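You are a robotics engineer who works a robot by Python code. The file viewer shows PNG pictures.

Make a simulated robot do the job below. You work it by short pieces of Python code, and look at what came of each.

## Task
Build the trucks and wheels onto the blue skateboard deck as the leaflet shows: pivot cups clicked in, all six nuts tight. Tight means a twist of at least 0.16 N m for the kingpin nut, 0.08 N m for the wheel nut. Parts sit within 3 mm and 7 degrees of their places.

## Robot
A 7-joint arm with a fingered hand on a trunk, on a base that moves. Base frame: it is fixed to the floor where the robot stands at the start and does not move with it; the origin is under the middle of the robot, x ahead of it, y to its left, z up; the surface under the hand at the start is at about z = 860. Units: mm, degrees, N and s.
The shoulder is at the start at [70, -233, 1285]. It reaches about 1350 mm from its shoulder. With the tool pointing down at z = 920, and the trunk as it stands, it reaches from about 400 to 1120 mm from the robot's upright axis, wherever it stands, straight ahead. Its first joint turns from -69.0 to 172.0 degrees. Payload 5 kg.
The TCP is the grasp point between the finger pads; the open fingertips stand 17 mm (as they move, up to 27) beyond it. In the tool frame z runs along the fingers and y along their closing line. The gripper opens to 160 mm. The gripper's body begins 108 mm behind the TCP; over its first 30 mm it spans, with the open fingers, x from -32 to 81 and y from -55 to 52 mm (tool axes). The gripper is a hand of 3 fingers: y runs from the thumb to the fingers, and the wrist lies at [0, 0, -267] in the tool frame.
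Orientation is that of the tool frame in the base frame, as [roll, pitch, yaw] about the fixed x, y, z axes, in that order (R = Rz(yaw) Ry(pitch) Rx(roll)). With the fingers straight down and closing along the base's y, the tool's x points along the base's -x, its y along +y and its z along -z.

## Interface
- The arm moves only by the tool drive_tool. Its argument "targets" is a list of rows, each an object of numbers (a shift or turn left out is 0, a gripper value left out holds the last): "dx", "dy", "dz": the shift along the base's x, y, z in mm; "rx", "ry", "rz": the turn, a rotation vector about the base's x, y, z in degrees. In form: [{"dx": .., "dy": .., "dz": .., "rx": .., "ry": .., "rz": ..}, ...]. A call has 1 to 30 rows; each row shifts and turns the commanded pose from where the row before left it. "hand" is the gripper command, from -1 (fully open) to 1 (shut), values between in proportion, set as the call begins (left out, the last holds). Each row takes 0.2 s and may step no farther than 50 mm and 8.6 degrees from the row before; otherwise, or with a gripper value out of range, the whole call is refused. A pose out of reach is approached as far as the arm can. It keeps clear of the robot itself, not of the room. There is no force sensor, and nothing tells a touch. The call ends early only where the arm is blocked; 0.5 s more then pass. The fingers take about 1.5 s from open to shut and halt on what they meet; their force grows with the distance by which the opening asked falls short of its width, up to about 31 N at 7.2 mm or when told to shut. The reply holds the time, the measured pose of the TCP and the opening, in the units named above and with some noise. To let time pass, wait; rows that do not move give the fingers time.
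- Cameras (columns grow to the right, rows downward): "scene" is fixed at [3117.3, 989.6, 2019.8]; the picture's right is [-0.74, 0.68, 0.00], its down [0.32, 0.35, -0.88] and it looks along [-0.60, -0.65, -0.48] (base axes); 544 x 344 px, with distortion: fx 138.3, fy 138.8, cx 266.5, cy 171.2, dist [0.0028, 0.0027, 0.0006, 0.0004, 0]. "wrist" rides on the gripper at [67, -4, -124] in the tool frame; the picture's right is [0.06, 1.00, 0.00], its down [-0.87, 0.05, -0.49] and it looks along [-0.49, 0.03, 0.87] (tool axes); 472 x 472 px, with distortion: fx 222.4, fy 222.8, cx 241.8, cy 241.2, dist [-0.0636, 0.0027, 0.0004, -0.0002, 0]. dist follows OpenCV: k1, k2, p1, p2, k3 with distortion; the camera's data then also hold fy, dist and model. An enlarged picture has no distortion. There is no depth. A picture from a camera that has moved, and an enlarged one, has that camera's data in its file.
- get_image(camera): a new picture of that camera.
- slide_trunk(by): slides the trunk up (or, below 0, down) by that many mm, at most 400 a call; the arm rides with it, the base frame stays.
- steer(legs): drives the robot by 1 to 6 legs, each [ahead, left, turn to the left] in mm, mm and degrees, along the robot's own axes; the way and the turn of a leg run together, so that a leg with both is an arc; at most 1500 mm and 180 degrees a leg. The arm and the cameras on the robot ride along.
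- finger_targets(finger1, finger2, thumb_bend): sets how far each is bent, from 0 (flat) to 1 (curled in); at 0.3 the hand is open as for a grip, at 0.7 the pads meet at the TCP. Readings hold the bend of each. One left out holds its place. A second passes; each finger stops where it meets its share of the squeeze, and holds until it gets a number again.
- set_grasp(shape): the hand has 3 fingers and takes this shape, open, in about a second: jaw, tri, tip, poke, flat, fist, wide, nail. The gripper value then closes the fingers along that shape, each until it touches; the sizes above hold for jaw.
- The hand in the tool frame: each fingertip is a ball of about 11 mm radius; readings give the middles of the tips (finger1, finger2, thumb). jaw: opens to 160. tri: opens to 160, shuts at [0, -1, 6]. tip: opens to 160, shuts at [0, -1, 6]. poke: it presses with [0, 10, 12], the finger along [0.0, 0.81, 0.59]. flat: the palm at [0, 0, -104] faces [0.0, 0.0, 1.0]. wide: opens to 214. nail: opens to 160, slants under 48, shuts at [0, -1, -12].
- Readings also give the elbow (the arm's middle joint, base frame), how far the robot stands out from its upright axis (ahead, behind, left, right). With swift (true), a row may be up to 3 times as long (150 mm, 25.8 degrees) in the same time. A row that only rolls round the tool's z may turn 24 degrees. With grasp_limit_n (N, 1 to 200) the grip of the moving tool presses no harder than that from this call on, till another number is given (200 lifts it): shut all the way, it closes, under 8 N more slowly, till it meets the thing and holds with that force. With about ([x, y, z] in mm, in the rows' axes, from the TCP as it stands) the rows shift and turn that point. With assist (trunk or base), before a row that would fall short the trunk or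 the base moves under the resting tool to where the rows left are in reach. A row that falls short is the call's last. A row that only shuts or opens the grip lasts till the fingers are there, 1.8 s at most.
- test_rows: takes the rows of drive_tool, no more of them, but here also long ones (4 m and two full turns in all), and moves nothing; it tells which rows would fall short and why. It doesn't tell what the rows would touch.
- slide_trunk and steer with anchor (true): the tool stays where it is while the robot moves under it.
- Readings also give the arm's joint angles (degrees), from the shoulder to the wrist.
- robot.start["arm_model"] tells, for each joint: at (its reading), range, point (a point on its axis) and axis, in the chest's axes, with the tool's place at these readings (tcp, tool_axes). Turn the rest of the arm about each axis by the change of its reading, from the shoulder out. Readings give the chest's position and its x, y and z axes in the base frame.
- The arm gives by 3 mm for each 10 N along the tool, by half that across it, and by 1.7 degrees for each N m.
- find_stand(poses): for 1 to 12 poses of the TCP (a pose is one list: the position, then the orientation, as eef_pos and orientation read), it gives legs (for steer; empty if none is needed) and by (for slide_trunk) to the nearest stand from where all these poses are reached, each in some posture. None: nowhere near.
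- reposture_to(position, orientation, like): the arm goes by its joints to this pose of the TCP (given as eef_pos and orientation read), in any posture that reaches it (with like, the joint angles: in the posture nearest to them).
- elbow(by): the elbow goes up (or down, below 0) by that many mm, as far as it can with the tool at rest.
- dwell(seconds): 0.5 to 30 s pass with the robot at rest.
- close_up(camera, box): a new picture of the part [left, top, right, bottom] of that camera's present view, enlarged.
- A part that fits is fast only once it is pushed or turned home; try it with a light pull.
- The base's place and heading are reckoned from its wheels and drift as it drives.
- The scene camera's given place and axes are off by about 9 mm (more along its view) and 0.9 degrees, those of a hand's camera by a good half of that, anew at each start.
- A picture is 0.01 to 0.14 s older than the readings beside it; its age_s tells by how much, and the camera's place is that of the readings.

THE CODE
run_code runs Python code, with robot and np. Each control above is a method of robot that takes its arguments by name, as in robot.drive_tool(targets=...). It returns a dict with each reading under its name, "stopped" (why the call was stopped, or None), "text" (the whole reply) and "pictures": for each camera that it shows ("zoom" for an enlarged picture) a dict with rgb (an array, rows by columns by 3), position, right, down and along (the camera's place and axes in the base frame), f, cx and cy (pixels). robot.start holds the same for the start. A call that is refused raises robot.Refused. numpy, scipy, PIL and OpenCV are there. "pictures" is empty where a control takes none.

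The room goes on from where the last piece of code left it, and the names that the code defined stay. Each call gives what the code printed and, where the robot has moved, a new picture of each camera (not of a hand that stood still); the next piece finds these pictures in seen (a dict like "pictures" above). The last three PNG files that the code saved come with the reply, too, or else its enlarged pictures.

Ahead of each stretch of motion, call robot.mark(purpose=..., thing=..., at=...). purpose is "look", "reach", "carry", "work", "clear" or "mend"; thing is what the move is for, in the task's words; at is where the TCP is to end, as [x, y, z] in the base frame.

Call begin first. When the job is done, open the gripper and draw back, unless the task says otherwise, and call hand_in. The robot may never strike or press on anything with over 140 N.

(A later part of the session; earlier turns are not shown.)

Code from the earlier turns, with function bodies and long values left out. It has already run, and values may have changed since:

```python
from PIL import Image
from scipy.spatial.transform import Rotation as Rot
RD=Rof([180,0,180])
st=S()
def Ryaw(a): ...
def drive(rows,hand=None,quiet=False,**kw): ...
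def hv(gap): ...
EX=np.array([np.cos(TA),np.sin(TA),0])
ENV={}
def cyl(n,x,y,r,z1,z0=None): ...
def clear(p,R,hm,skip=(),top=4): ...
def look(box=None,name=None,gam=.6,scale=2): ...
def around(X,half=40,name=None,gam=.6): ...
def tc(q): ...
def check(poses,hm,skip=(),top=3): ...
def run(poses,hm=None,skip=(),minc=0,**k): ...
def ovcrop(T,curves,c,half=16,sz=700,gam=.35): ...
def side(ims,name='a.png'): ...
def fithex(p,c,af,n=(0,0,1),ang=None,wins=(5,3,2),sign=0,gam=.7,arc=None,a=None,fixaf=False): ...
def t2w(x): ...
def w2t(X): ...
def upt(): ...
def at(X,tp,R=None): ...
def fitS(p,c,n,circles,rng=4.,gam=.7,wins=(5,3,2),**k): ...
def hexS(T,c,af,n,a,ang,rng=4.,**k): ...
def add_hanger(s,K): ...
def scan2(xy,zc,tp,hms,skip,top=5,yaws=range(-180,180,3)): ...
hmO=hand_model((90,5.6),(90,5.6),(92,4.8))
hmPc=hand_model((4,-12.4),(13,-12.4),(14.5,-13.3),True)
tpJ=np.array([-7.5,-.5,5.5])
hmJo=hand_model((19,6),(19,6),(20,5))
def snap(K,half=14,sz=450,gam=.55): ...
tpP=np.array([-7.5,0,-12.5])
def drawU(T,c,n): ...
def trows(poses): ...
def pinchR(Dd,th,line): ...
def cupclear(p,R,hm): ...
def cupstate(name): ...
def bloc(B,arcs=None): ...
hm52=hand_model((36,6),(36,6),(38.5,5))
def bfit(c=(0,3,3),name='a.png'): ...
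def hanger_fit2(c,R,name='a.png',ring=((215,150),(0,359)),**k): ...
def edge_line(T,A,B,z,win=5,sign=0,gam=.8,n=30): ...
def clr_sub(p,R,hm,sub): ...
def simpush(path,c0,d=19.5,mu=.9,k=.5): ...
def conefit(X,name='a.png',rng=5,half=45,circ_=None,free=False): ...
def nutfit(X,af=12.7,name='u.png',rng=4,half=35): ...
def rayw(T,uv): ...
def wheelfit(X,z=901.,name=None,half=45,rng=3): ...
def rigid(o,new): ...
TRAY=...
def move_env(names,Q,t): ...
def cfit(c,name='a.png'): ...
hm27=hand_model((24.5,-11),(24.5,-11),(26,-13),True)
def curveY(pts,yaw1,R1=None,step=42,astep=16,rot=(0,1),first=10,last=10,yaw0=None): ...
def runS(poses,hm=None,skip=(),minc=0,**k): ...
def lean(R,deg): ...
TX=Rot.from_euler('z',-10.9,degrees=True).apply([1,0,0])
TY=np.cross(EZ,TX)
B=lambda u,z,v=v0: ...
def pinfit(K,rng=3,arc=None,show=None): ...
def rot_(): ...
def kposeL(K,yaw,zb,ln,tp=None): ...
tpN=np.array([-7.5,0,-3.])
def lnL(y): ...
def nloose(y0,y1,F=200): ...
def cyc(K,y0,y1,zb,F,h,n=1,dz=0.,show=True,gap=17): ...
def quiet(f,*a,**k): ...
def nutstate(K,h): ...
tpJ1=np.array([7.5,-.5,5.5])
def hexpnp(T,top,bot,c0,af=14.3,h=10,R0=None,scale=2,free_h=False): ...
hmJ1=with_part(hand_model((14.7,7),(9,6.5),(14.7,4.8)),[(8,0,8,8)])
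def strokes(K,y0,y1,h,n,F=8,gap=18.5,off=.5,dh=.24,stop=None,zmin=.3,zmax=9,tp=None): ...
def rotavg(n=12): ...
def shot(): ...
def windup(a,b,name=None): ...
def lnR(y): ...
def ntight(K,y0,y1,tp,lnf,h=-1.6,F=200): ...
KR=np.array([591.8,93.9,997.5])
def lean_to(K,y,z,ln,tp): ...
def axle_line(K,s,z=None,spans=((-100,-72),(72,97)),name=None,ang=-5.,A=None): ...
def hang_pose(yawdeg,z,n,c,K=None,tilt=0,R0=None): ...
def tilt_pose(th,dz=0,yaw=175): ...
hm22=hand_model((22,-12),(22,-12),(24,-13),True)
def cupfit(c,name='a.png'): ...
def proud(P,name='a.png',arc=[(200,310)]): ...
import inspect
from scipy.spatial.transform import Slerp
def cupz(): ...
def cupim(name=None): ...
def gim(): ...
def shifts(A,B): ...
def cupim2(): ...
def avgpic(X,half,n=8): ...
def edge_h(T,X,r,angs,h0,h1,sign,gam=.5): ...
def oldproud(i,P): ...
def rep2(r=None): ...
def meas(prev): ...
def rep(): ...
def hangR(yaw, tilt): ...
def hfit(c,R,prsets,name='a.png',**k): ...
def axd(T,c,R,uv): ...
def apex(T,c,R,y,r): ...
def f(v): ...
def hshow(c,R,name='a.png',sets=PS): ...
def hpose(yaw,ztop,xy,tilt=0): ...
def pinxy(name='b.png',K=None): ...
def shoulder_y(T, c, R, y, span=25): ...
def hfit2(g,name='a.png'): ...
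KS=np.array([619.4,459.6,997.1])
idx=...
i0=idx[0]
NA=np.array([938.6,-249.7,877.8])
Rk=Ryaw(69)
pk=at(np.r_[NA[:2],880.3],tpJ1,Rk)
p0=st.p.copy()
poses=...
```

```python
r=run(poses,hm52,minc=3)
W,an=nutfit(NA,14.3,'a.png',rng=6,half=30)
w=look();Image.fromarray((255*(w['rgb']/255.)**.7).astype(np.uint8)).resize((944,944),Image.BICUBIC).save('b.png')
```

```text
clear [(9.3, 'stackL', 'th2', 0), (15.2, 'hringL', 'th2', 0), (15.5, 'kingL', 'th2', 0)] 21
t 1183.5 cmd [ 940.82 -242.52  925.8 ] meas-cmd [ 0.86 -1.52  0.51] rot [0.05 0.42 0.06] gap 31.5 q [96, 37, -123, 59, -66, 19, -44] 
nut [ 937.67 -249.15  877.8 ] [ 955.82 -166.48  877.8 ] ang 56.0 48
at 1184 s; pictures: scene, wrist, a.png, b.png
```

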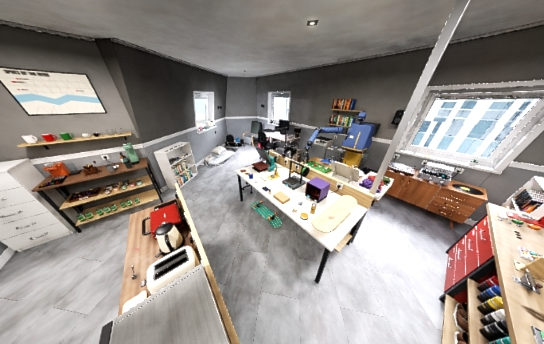

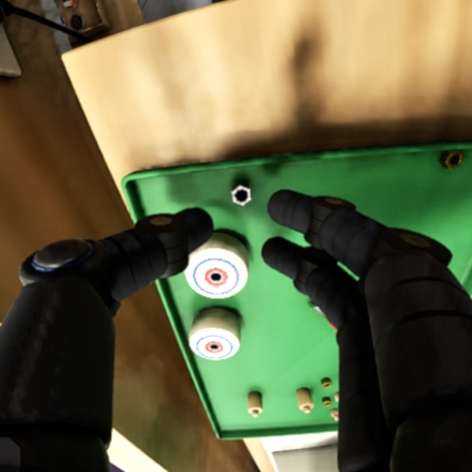

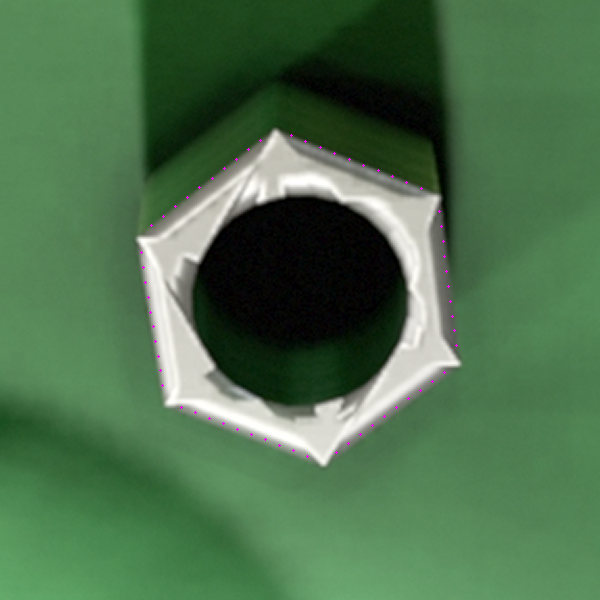

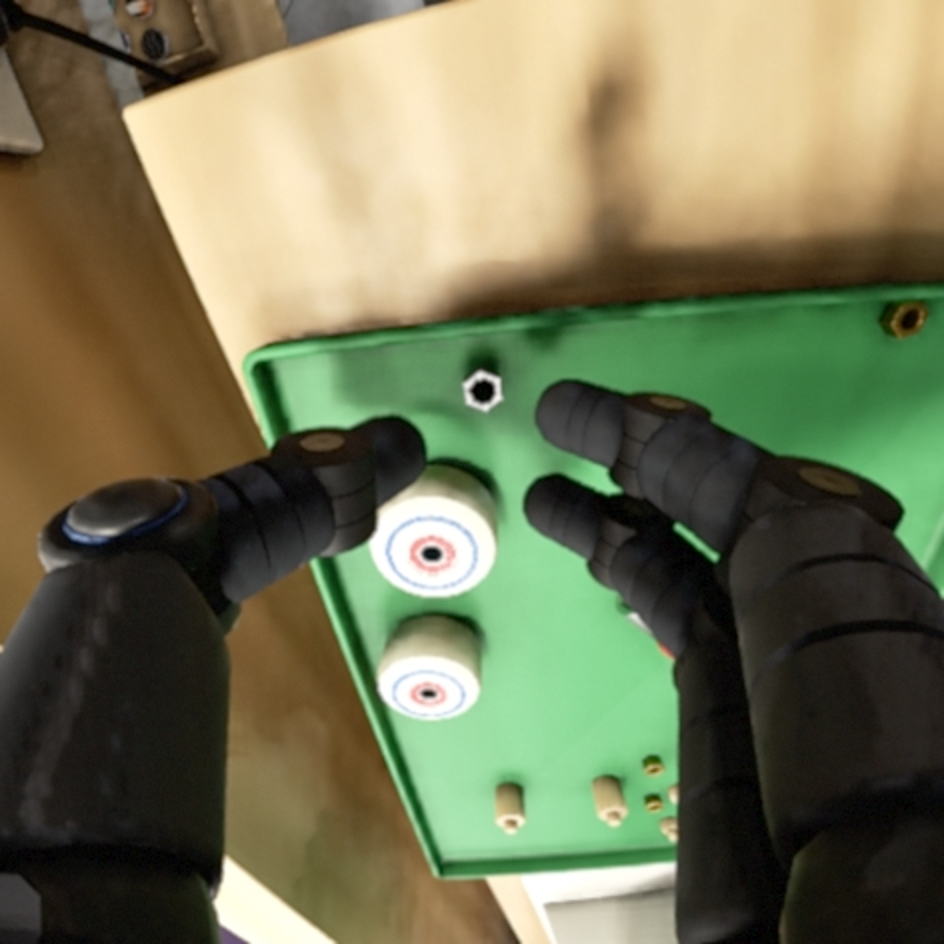

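```python
NA=W.copy();ENV['knutA']=('cyl',NA[:2],8,867.8,877.8)
Rk=Ryaw(61);pk=at(np.r_[NA[:2],880.3],tpJ1,Rk);print(clear(pk,Rk,hmJo,['knutA']),clear(pk,Rk,hmJ1,['knutA']))
robot.mark(purpose='reach',thing='kingpin nut',at=pk.tolist())
sl=Slerp([0,1],Rot.concatenate([st.R,Rk]));p0=st.p.copy();p1=pk+[0,0,17]
r=run([(p0+(p1-p0)*u,sl(u)) for u in (.2,.45,.7,.9,1)],hm52,minc=-9,hand=hv(19));print(r['fingertips'])
W,an=nutfit(NA,14.3,'a.png',rng=3,half=30)
```

```text
[(0.3, 'floor', 'f12'), (7.0, 'bench', 'f12'), (9.9, 'wheelC', 'f22'), (11.1, 'wallR', 'f12')] [(-0.7, 'floor', 'f12'), (4.7, 'wheelC', 'f22'), (6.0, 'bench', 'f12'), (9.8, 'wallR', 'f12')]
clear [(12.7, 'wallR', 'th2', 4), (17.3, 'floor', 'f12', 4), (21.2, 'wheelC', 'th2', 2)] 5
t 1185.2 cmd [ 940.87 -242.35  902.8 ] meas-cmd [1.53 0.04 0.18] rot [ 0.12  0.5  -0.05] gap 19.1 q [93, 37, -122, 58, -66, 17, -37] 
[[15.4, 20.7, 5.3], [-15.4, 19.9, 6.4], [-0.4, -20.7, 5.7]]
nut [ 937.43 -249.03  877.8 ] [ 955.57 -166.38  877.8 ] ang 56.2 51
at 1185 s; pictures: scene, wrist, a.png
```

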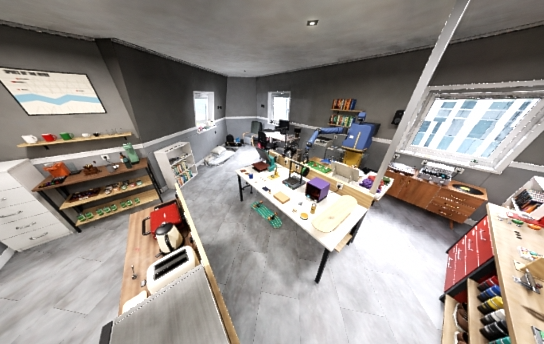

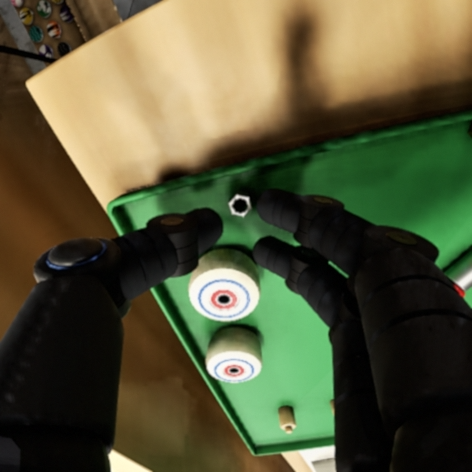

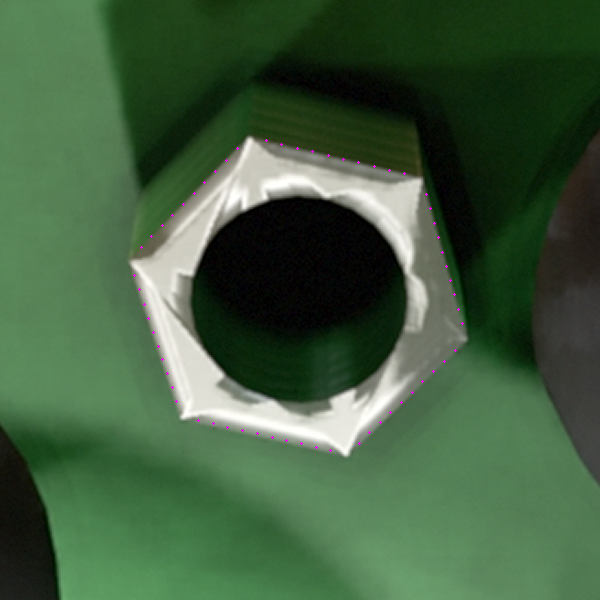

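```python
NA=W.copy();pk=at(np.r_[NA[:2],880.4],tpJ1,Rk);p0=st.p.copy()
r=run([(p0+(pk-p0)*u,Rk) for u in (.35,.7,.92,1)]);print(r['fingertips'])
r=drive([{}],hand=hv(2),grasp_limit_n=2.5,quiet=True);print(r['clock'],r['finger_gap'],r['fingertips'],np.array(r['eef_pos'])-st.p)
ims=[snap(NA,16)[0]]
robot.mark(purpose='carry',thing='kingpin nut',at=at(KS+[0,0,6.9],tpJ1,Ryaw(262)).tolist())
r=run([(st.p+[0,0,d],Rk) for d in (2,6,11,17)]);print(r['fingertips'])
cN=Rk.inv().apply(NA-pk)
q=around(t2w(cN),30);T=tc(q);best=None
for a_ in range(0,60,10):
    try: gg=hexS(T,cN,14.3,np.array([0,0,-1.]),np.array([1.,0,0]),a_,rng=3,wins=(6,3,2),fixaf=True)
    except Exception: gg=None
    if gg is not None and (best is None or gg['sc']>best['sc']): best=gg
print(cN,best['c'],best['ang'],best['sc'])
ims.append(ovcrop(T,best['curves'],best['c'],16,450,.55));side(ims,'a.png')
```

```text
t 1186.3 cmd [ 940.63 -242.23  885.9 ] meas-cmd [ 0.7  -1.68 -0.79] rot [ 0.15  0.5  -0.17] gap 19.5 q [92, 36, -121, 57, -65, 17, -37] 
[[15.4, 20.7, 5.3], [-15.4, 19.9, 6.4], [-0.4, -20.7, 5.7]]
1187.6 3.7 [[15.1, 15.5, 5.0], [-15.0, 8.1, 6.3], [-0.1, -14.8, 5.4]] [ 0.37 -1.97 -1.1 ]
t 1188.9 cmd [ 940.63 -242.23  902.9 ] meas-cmd [ 1.36 -0.94  0.6 ] rot [ 0.14  0.51 -0.05] gap 0.2 q [93, 37, -121, 58, -66, 17, -37] 
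[[14.8, 8.2, 6.4], [-15.0, 7.2, 6.1], [0.3, -8.2, 4.8]]
[ 7.5 -0.5  8.1] [10.27  0.29  8.1 ] 59.35616200361117 12
at 1191 s; pictures: scene, wrist, a.png
```

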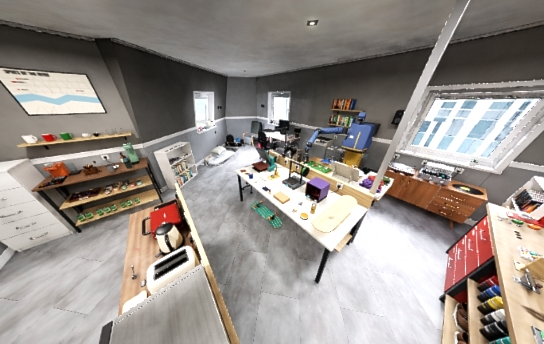

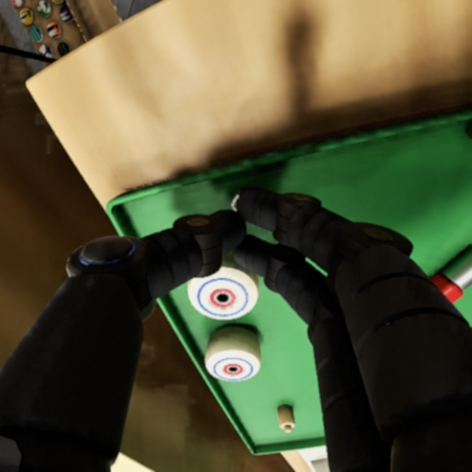

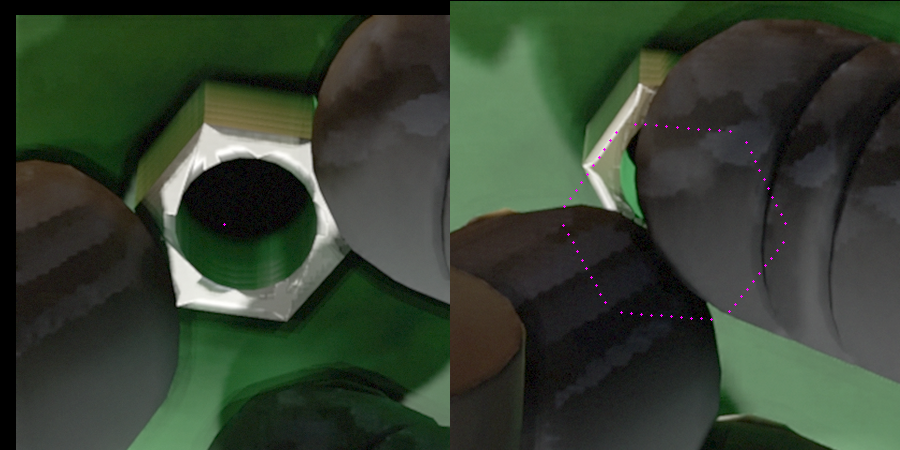

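```python
robot.mark(purpose='mend',thing='kingpin nut',at=(pk-[0,0,1.6]).tolist())
r=drive([{}],hand=hv(20),grasp_limit_n=30,quiet=True);print(r['clock'],r['fingertips'])
W,an=nutfit(NA,14.3,'a.png',rng=4,half=30)
```

```text
1193.4 [[15.0, 19.7, 6.2], [-14.9, 19.9, 6.3], [-0.1, -21.7, 5.6]]
nut [ 935.76 -248.78  877.8 ] [ 953.88 -166.28  877.8 ] ang 5.1 56
at 1193 s; pictures: scene, wrist, a.png
```

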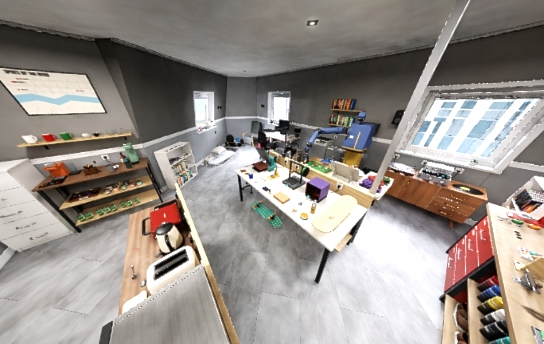

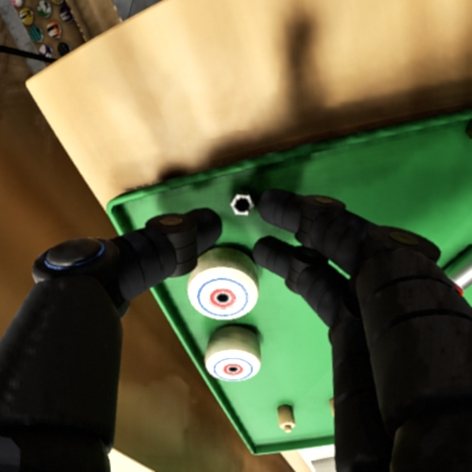

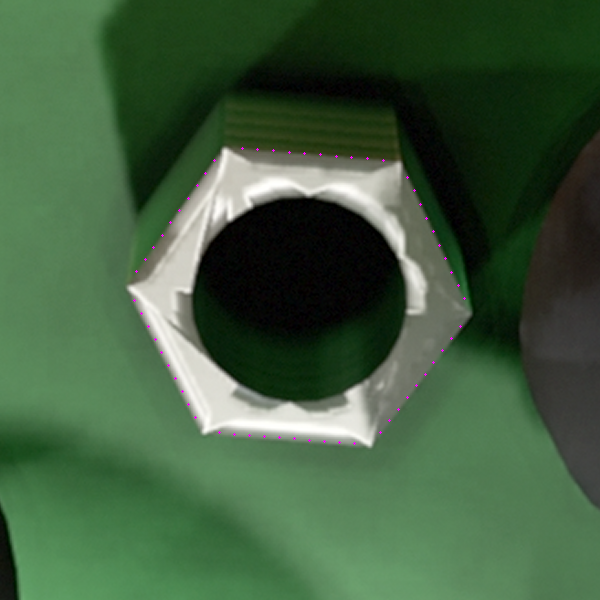

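```python
NA=W.copy();Rk2=lean(Ryaw(61),1.5);tpK=np.array([7.5,0.2,5.5])
pk=at(np.r_[NA[:2],878.7],tpK,Rk2);p0=st.p.copy();sl=Slerp([0,1],Rot.concatenate([st.R,Rk2]))
r=run([(p0+(pk-p0)*u,sl(u)) for u in (.35,.7,.9,1,1)]);print(r['fingertips'],np.array(r['eef_pos'])-st.p)
W2,an=nutfit(NA,14.3,'a.png',rng=3,half=30);print(st.R.inv().apply(W2-NA))
print([round(t2w(t)[2]-11,1) for t in r['fingertips']])
```

```text
t 1194.5 cmd [ 939.69 -242.39  884.19] meas-cmd [ 1.8  -0.58  0.44] rot [-0.19  0.22  0.01] gap 20.9 q [91, 36, -121, 55, -66, 18, -38] 
[[15.0, 19.7, 6.2], [-14.9, 19.9, 6.3], [-0.1, -21.7, 5.6]] [ 0.61 -1.21  0.01]
nut [ 935.41 -248.5   877.8 ] [ 953.51 -166.03  877.8 ] ang 5.2 52
[-0.08  0.44  0.01]
[np.float64(867.5), np.float64(867.4), np.float64(867.0)]
at 1195 s; pictures: scene, wrist, a.png
```

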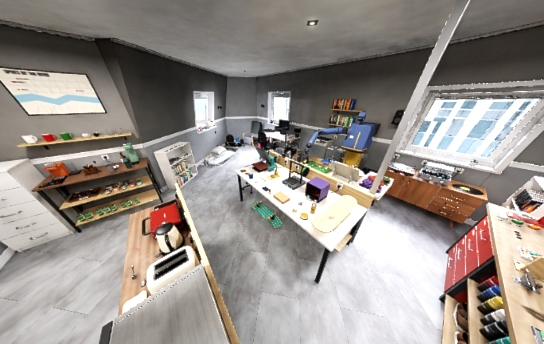

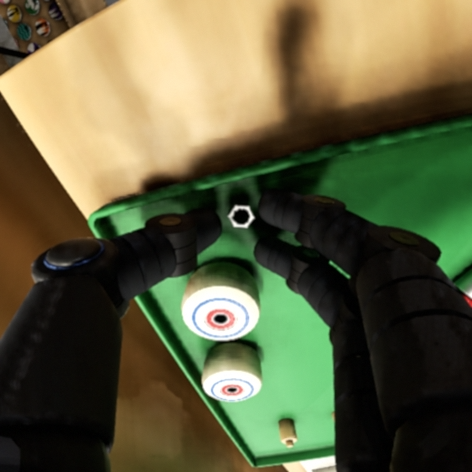

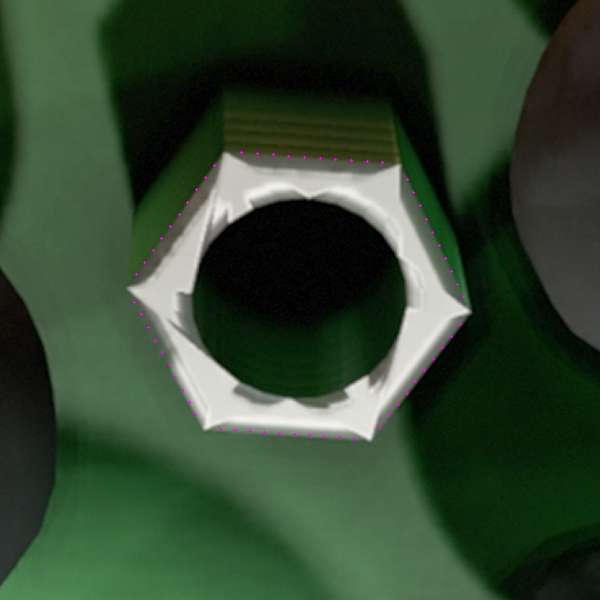

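```python
r=run([(st.p-[0,0,1.3],Rk2),(st.p-[0,0,1.3],Rk2),(st.p-[0,0,1.3],Rk2)]);print(r['fingertips'],np.array(r['eef_pos'])-st.p)
W3,an=nutfit(NA,14.3,'a.png',rng=3,half=30);print(st.R.inv().apply(W3-NA))
```

```text
t 1195.4 cmd [ 939.69 -242.39  882.89] meas-cmd [ 2.62 -2.09  1.34] rot [-0.4   0.18 -0.31] gap 20.3 q [91, 36, -121, 55, -66, 18, -38] 
[[15.0, 19.7, 6.2], [-14.9, 19.9, 6.3], [-0.3, -21.0, 5.8]] [ 2.41 -2.21  0.81]
nut [ 932.87 -250.59  877.8 ] [ 951.16 -168.33  877.8 ] ang 28.8 22
[2.98 1.65 0.04]
at 1195 s; pictures: scene, wrist, a.png
```

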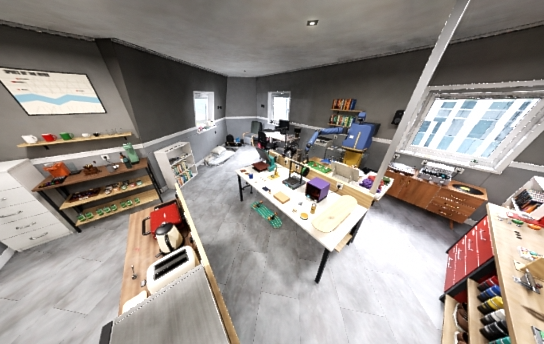

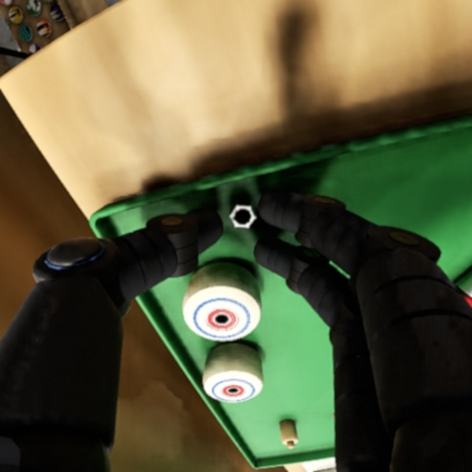

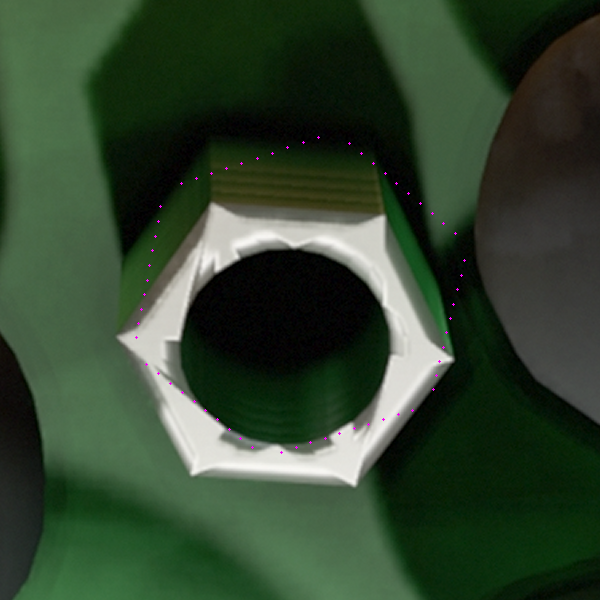

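```python
r=run([(np.r_[st.p[:2]+[-.3,.15],884.6],Rk2)]*2)
r=drive([{}],hand=hv(1),grasp_limit_n=5,quiet=True);print(r['clock'],r['finger_gap'],r['fingertips'],np.array(r['eef_pos'])-st.p)
r=drive([{},{}],quiet=True);print(r['clock'],r['finger_gap'],r['fingertips'])
ims=[snap(NA,16)[0]]
robot.mark(purpose='carry',thing='kingpin nut',at=at(KS+[0,0,6.9],tpJ1,Ryaw(262)).tolist())
r=run([(st.p+[0,0,d],Rk2) for d in (1,2.5,4.5,7)]);print(r['fingertips'])
ims.append(snap(NA+[0,0,7],16)[0]);side(ims,'a.png')
```

```text
t 1196.2 cmd [ 939.39 -242.24  884.6 ] meas-cmd [ 0.59 -0.5   1.35] rot [-0.24  0.26 -0.06] gap 20.3 q [91, 36, -121, 55, -66, 18, -38] 
1197.5 3.8 [[14.6, 13.9, 5.3], [-15.5, 8.3, 4.8], [-0.4, -13.9, 4.9]] [ 2.51 -1.96 -0.6 ]
1198.1 2.2 [[14.6, 13.8, 7.0], [-14.3, 6.8, 5.2], [0.4, -12.6, 4.7]]
t 1199.4 cmd [ 939.39 -242.24  891.6 ] meas-cmd [ 1.11 -1.79  0.39] rot [-0.29  0.3  -0.07] gap 0.0 q [92, 36, -121, 56, -66, 18, -38] 
[[15.1, 8.8, 5.4], [-15.0, 8.5, 6.0], [0.0, -8.9, 3.8]]
at 1199 s; pictures: scene, wrist, a.png
```

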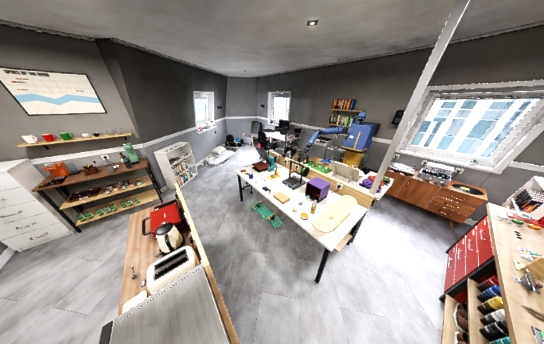

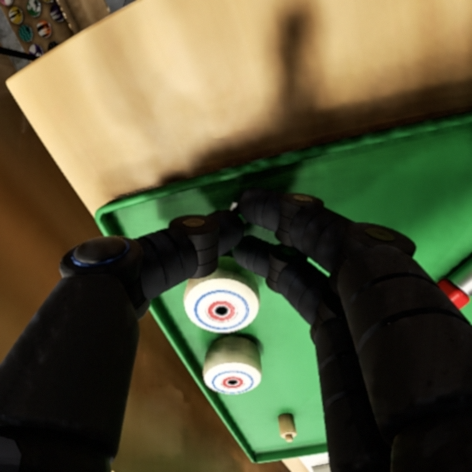

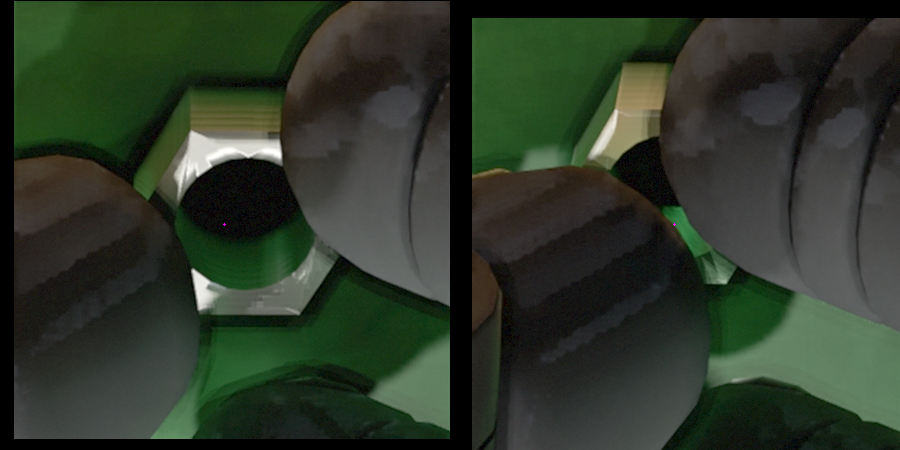

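```python
NA=NA+st.R.apply([0,1.0,0]);ENV['knutA']=('cyl',NA[:2],8,867.8,877.8)
for n in ['hm21','hm22','hm27','hm28','hmW','hmN']:
    nm,H=globals()[n];print(n,H[26],H[53],H[80],H[18],H[9])
for tp in ((0,0.5,0),(7.5,0,0),(-7.5,0,0)):
    print(tp,scan2(NA[:2],865.3,np.array(tp),[hm22,hmPc],['knutA'],top=12))
```

```text
hm21 [ 15.  21. -12.  11.] [-15.  21. -12.  11.] [  0. -23. -13.  11.] [ 15.    47.34 -21.5   11.5 ] [ 15.    65.81 -59.78  14.  ]
hm22 [ 15.  22. -12.  11.] [-15.  22. -12.  11.] [  0. -24. -13.  11.] [ 15.    48.23 -21.8   11.5 ] [ 15.    66.5  -60.17  14.  ]
hm27 [ 15.   24.5 -11.   11. ] [-15.   24.5 -11.   11. ] [  0. -26. -13.  11.] [ 15.    50.33 -21.8   11.5 ] [ 15.    67.42 -60.71  14.  ]
hm28 [ 15.   25.  -12.3  11. ] [-15.   25.  -12.3  11. ] [  0.  -26.5 -13.   11. ] [ 15.    51.11 -22.41  11.5 ] [ 15.    68.33 -61.27  14.  ]
hmW [ 15.  15. -11.  11.] [-15.  15. -11.  11.] [  0.  -21.5 -13.   11. ] [ 15.    41.47 -20.14  11.5 ] [ 15.    61.54 -57.6   14.  ]
hmN [ 15.   28.5 -12.3  11. ] [-15.   28.5 -12.3  11. ] [  0.  -29.5 -12.3  11. ] [ 15.    54.28 -23.23  11.5 ] [ 15.    70.33 -62.58  14.  ]
(0, 0.5, 0) [(-1.3, 66, 'wallR', 'f12'), (-1.7, 69, 'wallR', 'f12'), (-1.9, 63, 'wallR', 'th1'), (-2.0, 72, 'wallR', 'f12'), (-2.2, 75, 'wallR', 'f12'), (-2.3, -99, 'wallR', 'f21'), (-3.1, -96, 'wheelC', 'f11'), (-3.2, 78, 'wallR', 'f11'), (-4.1, 60, 'wallR', 'th1'), (-4.2, -102, 'wallR', 'f21'), (-4.8, 81, 'wallR', 'f11'), (-5.2, -93, 'wheelC', 'f11')]
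(7.5, 0, 0) [(6.1, 66, 'wallR', 'f12'), (5.8, 69, 'wallR', 'f12'), (5.5, 72, 'wallR', 'f12'), (5.3, 75, 'wallR', 'f12'), (4.9, 63, 'wallR', 'th1'), (4.2, 78, 'wallR', 'f11'), (2.5, 81, 'wallR', 'f11'), (2.4, 60, 'wallR', 'th1'), (0.1, 84, 'wallR', 'f11'), (-0.0, 57, 'wallR', 'th1'), (-2.2, 87, 'wallR', 'f11'), (-2.4, 54, 'wallR', 'th1')]
(-7.5, 0, 0) [(-3.3, -108, 'wheelC', 'f11'), (-3.8, -111, 'wallR', 'f21'), (-5.1, -105, 'wheelC', 'f11'), (-5.8, -114, 'wallR', 'f21'), (-6.8, -102, 'wheelC', 'f11'), (-7.5, -117, 'wallR', 'f21'), (-8.0, 63, 'wallR', 'f12'), (-8.2, 60, 'wallR', 'th2'), (-8.4, -120, 'wallR', 'f21'), (-8.5, 66, 'wallR', 'f12'), (-8.6, -99, 'wheelC', 'f11'), (-9.0, 69, 'wallR', 'f12')]
at 1199 s; pictures: none, as the robot has not moved
```

```python
Rk=Ryaw(66);tpK=np.array([3.2,0.3,0]);pk=at(np.r_[NA[:2],865.0],tpK,Rk);print(clear(pk,Rk,hm22,['knutA','floor','bench']))
robot.mark(purpose='mend',thing='kingpin nut',at=pk.tolist())
sl=Slerp([0,1],Rot.concatenate([st.R,Rk]));p0=st.p.copy();p1=np.r_[pk[:2],924]
print(clear(p1,Rk,hmO))
r=run([(p0+(p1-p0)*u,sl(u)) for u in (.25,.6,.88,1)])
r=robot.set_grasp(shape='nail');st.last=r
r=run([(p1-[0,0,d],Rk) for d in (0,1,2.5,4.5,7,10,13,16,18)],hand=hv(22),grasp_limit_n=30);print(r['fingertips'])
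W,an=nutfit(NA,14.3,'a.png',rng=4,half=30)
```

```text
[(3.3, 'wallR', 'th1'), (19.3, 'wheelC', 'th2'), (23.1, 'wallF', 'th1'), (60.5, 'toolbar', 'f21')]
[(25.2, 'wallF', 'th2'), (25.6, 'wallR', 'th2'), (38.9, 'floor', 'f12'), (45.6, 'bench', 'f12')]
t 1200.6 cmd [ 936.46 -245.5   924.  ] meas-cmd [ 1.44 -0.96  0.42] rot [ 0.01  0.47 -0.15] gap 0.0 q [95, 38, -122, 60, -67, 17, -41] 
t 1206.2 cmd [ 936.46 -245.5   906.  ] meas-cmd [ 1.61 -1.94 -0.62] rot [ 0.07  0.48 -0.15] gap 21.4 q [93, 37, -121, 59, -66, 17, -42] 
[[15.0, 21.6, -12.1], [-15.4, 21.9, -11.8], [0.1, -22.3, -12.9]]
nut [ 936.62 -247.93  877.83] [ 954.67 -165.35  877.83] ang 9.2 20
at 1206 s; pictures: scene, wrist, a.png
```

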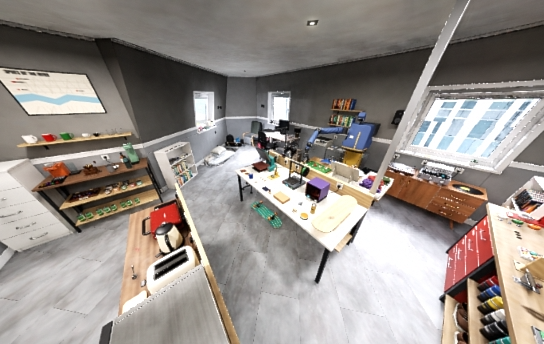

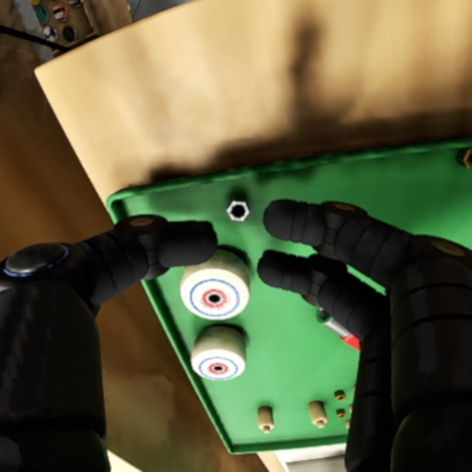

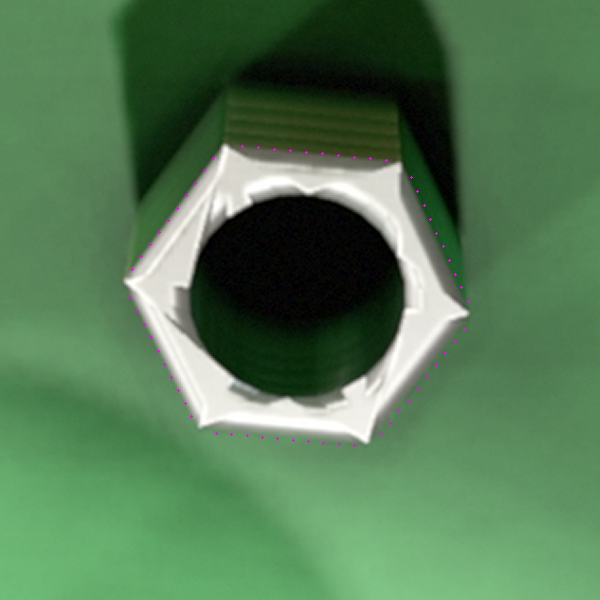

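```python
NA=np.array([936.5,-248.3,877.8]);pk=at(np.r_[NA[:2],864.6],tpK,Rk);p0=st.p.copy()
r=run([(np.r_[pk[:2],z],Rk) for z in (899,889,879,872,867.5,865.3,864.6)],hm22,skip=('knutA','floor','bench'),minc=2);print(r['fingertips'],np.array(r['eef_pos'])-st.p)
ims=[snap(NA,18)[0]]
r=drive([{}],hand=1,grasp_limit_n=4,quiet=True);print(r['clock'],r['finger_gap'],r['fingertips'],np.array(r['eef_pos'])-st.p)
ims.append(snap(NA,18)[0]);side(ims,'a.png')
```

```text
clear [(3.5, 'wallR', 'th1', 6), (17.9, 'wheelC', 'f22', 1), (21.5, 'wallF', 'th1', 6)] 7
t 1208.1 cmd [ 938.08 -245.5   864.6 ] meas-cmd [ 0.46 -0.73  1.01] rot [ 0.04  0.58 -0.21] gap 21.4 q [91, 36, -123, 57, -63, 18, -41] 
[[15.0, 21.8, -12.0], [-15.4, 21.9, -11.8], [0.1, -22.3, -12.9]] [ 0.62 -2.6  -1.  ]
1208.8 8.9 [[15.0, 14.3, -11.6], [-15.3, 14.7, -12.4], [0.0, -16.4, -13.0]] [ 0.82 -2.5  -1.1 ]
at 1209 s; pictures: scene, wrist, a.png
```

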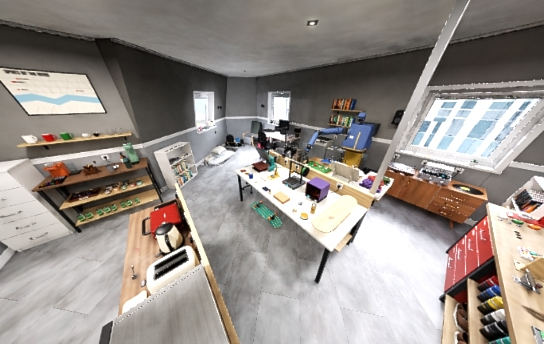

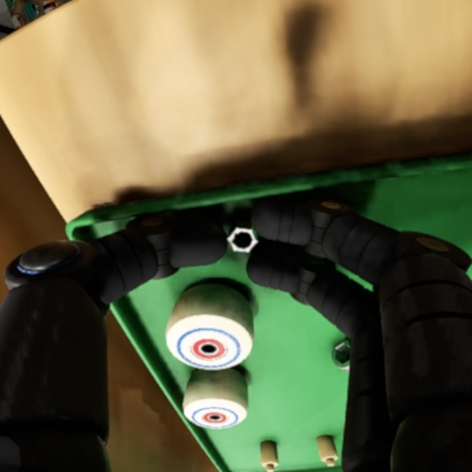

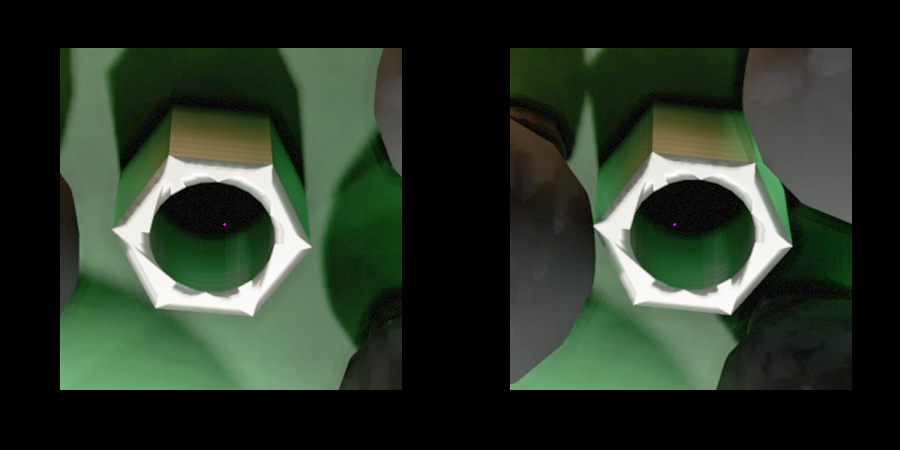

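```python
r=drive([{},{},{}],quiet=True);print(r['clock'],r['finger_gap'],r['fingertips'],np.array(r['eef_pos'])-st.p)
ims=[ovcrop(tc(around(NA,36)),[],w2t(NA),18,600,.5)];side(ims,'a.png')
```

```text
1209.8 3.2 [[15.2, 11.6, -12.7], [-14.7, 9.9, -11.8], [0.2, -15.4, -12.7]] [ 0.82 -2.4  -1.  ]
at 1210 s; pictures: scene, wrist, a.png
```

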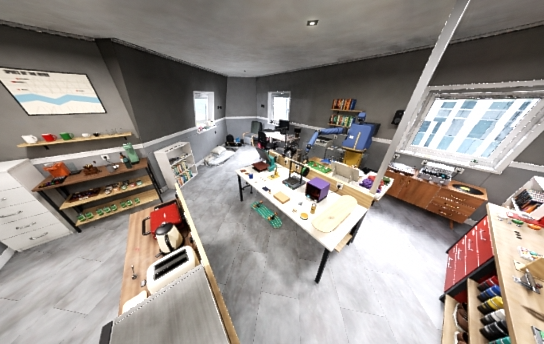

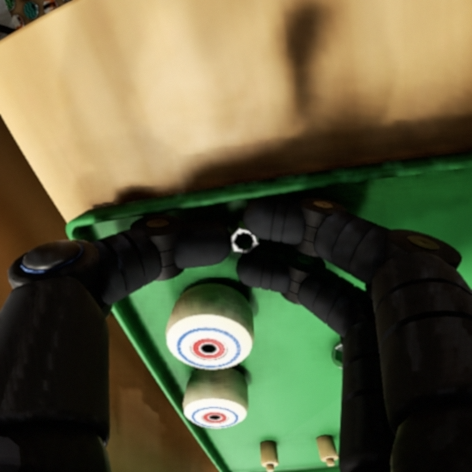

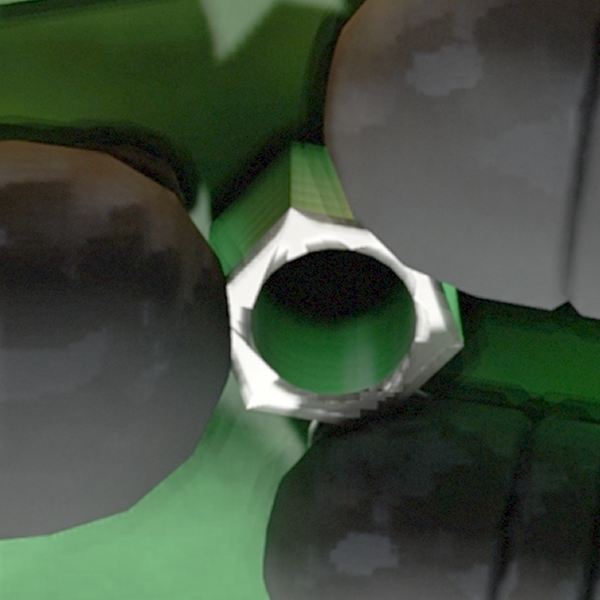

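```python
robot.mark(purpose='carry',thing='kingpin nut',at=(KS+[0,0,-4]).tolist())
cN=w2t(NA)+[-1,2,0]
r=run([(st.p+[0,0,d],Rk) for d in (1.5,4,8,14,22)]);print(r['fingertips'])
def nutin(c,af=14.3,rb=4.75,name='a.png'):
    q=around(t2w(c),34);T=tc(q)
    f=fitS(T,c,[0,0,-1],[(rb,0,None,0)],free=False,rng=3,gam=.6,sz=.02);print('bore',f['c'],round(f['res'],2))
    side([ovcrop(T,f['curves'],f['c'],18,700,.5)],name);return f,T
f,T=nutin(cN)
```

```text
t 1211.3 cmd [ 938.08 -245.5   886.6 ] meas-cmd [-0.79 -1.05 -0.67] rot [ 0.1   0.45 -0.09] gap 0.1 q [93, 37, -123, 58, -64, 18, -41] 
[[14.7, 5.9, -11.5], [-15.1, 6.1, -12.0], [-0.5, -9.5, -13.8]]
bore [  2.58   3.33 -13.2 ] 0.57
at 1211 s; pictures: scene, wrist, a.png
```

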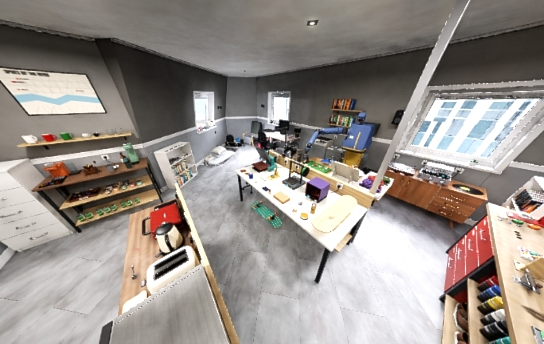

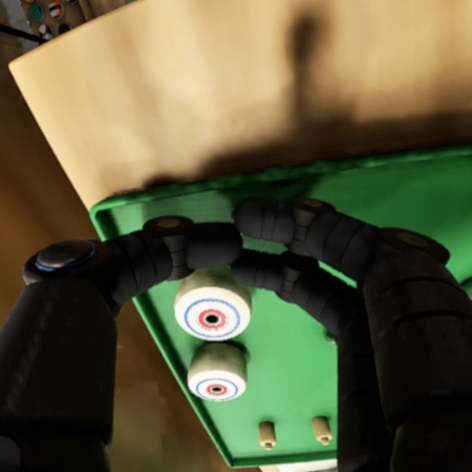

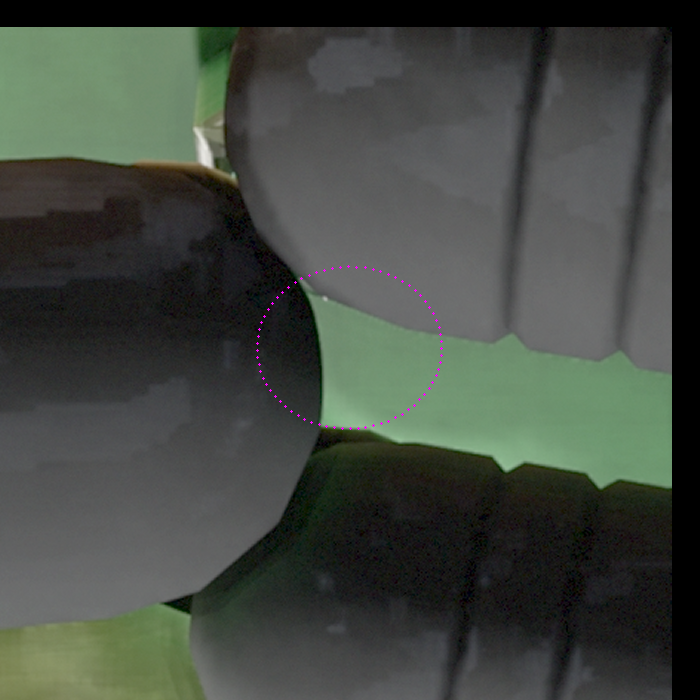

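```python
robot.mark(purpose='mend',thing='kingpin nut',at=np.r_[st.p[:2],862.5].tolist())
r=drive([{}],hand=hv(24),grasp_limit_n=30,quiet=True);print(r['clock'],r['fingertips'])
def nutfree(X,af=14.3,name='a.png'):
    q=around(X,30);T=tc(q)
    f=fitS(T,w2t(X),upt(),[(4.9,0,None,0)],free=False,rng=5,gam=.6,sz=.02);best=None
    for an in range(0,60,10):
        try: g=fithex(T,f['c'],af,n=upt(),a=st.R.inv().apply(EX),ang=an,wins=(8,4,2),fixaf=False)
        except Exception as e: g=None
        if g is not None and (best is None or g['sc']>best['sc']): best=g
    print({k:(np.round(v,2) if k not in('curves','p') else None) for k,v in best.items() if k not in ('curves','p')},t2w(best['c']))
    side([ovcrop(T,best['curves'],best['c'],14,700,.6)],name);return best,T
b_,T=nutfree(NA+Rk.apply([-1,2,0]))
```

```text
1212.4 [[15.3, 22.9, -11.3], [-14.9, 22.3, -10.8], [0.3, -24.2, -12.8]]
{'c': array([3.18, 2.38, 5.58]), 'af': np.float64(13.65), 'r': np.float64(6.83), 'ang': np.float64(49.49), 'n': array([-0.,  0., -1.]), 'sc': np.int64(49), 'res': np.float64(0.23)} [ 934.6  -247.44  881.02]
at 1212 s; pictures: scene, wrist, a.png
```

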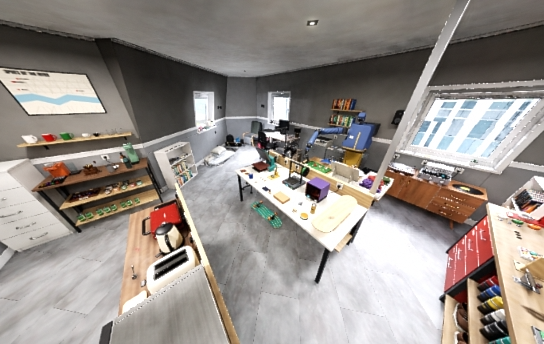

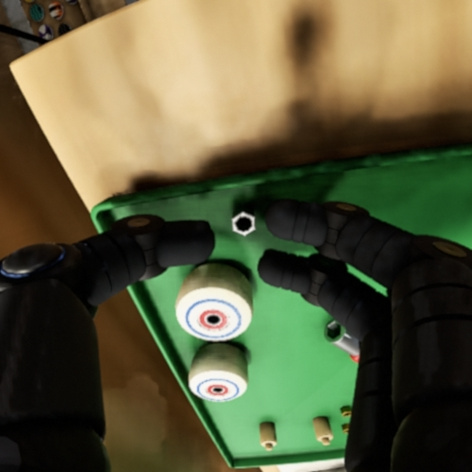

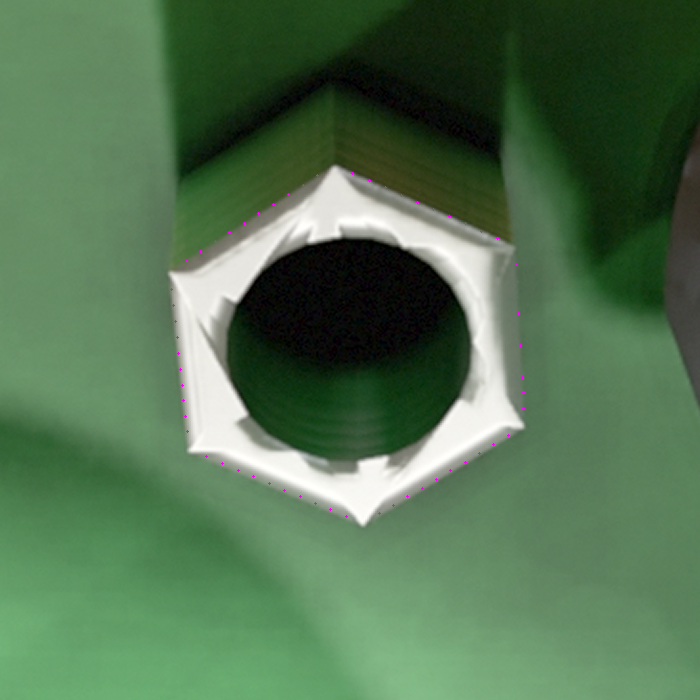

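```python
cam=T['position'];cT_=cam+(b_['c']-cam)*14.3/b_['af'];NA=t2w(cT_);print(NA)
ENV['knutA']=('cyl',NA[:2],8,865.2,NA[2])
pk=at(np.r_[NA[:2],862.0],[.6,.8,0],Rk);print(pk,clear(pk,Rk,hm27,['knutA','floor','bench']))
r=run([(np.r_[pk[:2],z],Rk) for z in (881,874,868,864.5,862.8,862,862)],hm27,skip=('knutA','floor','bench'),minc=1.5);print(r['fingertips'],np.array(r['eef_pos'])-st.p)
b_,T=nutfree(NA)
```

```text
[ 935.46 -244.93  875.25]
[ 936.44 -244.71  862.  ] [(3.1, 'wallR', 'th1'), (18.8, 'wheelC', 'th2'), (20.8, 'wallF', 'th1'), (58.6, 'toolbar', 'f21')]
clear [(3.1, 'wallR', 'th1', 5), (18.8, 'wheelC', 'th2', 0), (20.8, 'wallF', 'th1', 5)] 7
t 1214.2 cmd [ 936.44 -244.71  862.  ] meas-cmd [ 2.18 -2.14  2.95] rot [ 0.02  0.42 -0.15] gap 24.2 q [91, 36, -123, 57, -63, 18, -41] 
[[13.9, 23.3, -12.0], [-15.2, 23.5, -11.9], [0.3, -24.2, -12.8]] [ 1.66 -1.89  1.8 ]
{'c': array([  3.65,   1.  , -16.09]), 'af': np.float64(13.66), 'r': np.float64(6.83), 'ang': np.float64(49.74), 'n': array([-0.,  0., -1.]), 'sc': np.int64(39), 'res': np.float64(0.25)} [ 934.04 -247.63  878.09]
at 1214 s; pictures: scene, wrist, a.png
```

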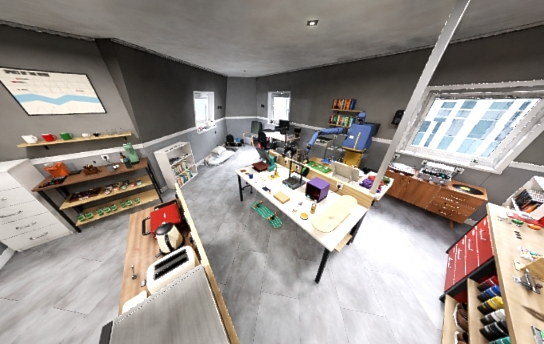

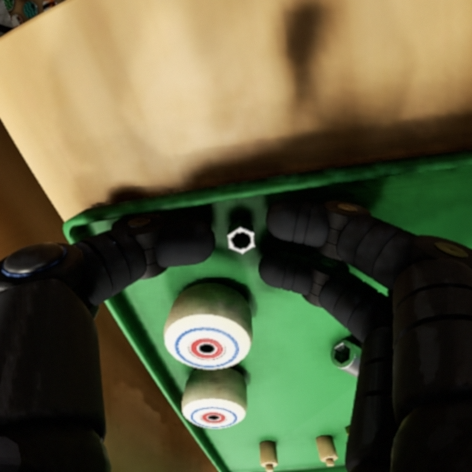

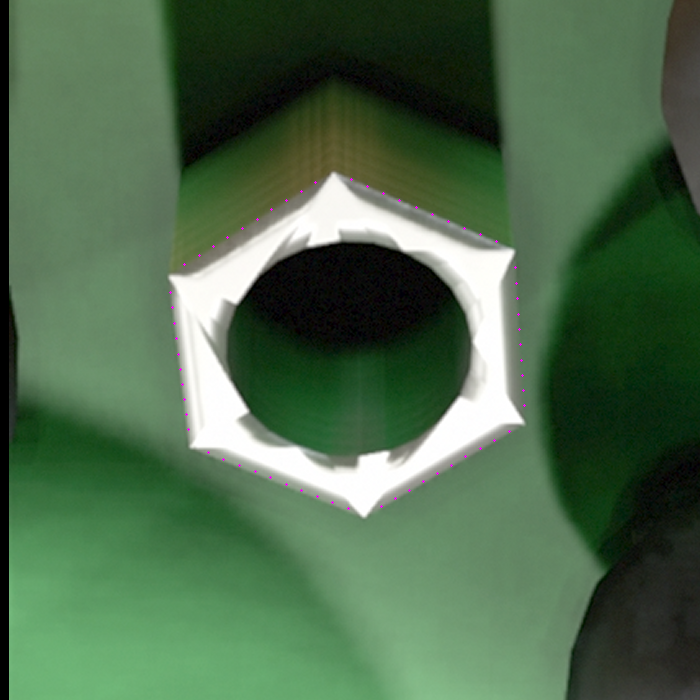

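```python
X=t2w([0,0,-1.5]);Rk2=lean(Rk,2.2);pk=at(X+Rk.apply([0.2,.3,0])+[0,0,.2],[0,0,-1.5],Rk2)
r=run([(pk,Rk2)]*2);print(r['fingertips'],np.array(r['eef_pos'])-st.p)
r=drive([{}],hand=1,grasp_limit_n=5,quiet=True);print(r['clock'],r['finger_gap'],r['fingertips'])
if r['finger_gap']>5: r=drive([{},{},{}],quiet=True);print(r['clock'],r['finger_gap'],r['fingertips'],np.array(r['eef_pos'])-st.p)
ims=[ovcrop(tc(around(NA,36)),[],w2t(NA),18,600,.5)];side(ims,'a.png')
```

```text
t 1214.8 cmd [ 936.03 -244.75  862.2 ] meas-cmd [ 1.84 -0.77  2.88] rot [ 0.05  0.29 -0.09] gap 24.2 q [91, 35, -123, 54, -64, 21, -43] 
[[14.6, 22.6, -12.2], [-15.2, 23.5, -11.9], [0.5, -23.8, -14.0]] [ 2.47 -2.15  1.6 ]
1216.3 1.6 [[15.4, 7.8, -12.0], [-14.9, 9.0, -11.4], [-0.1, -16.1, -14.3]]
at 1216 s; pictures: scene, wrist, a.png
```

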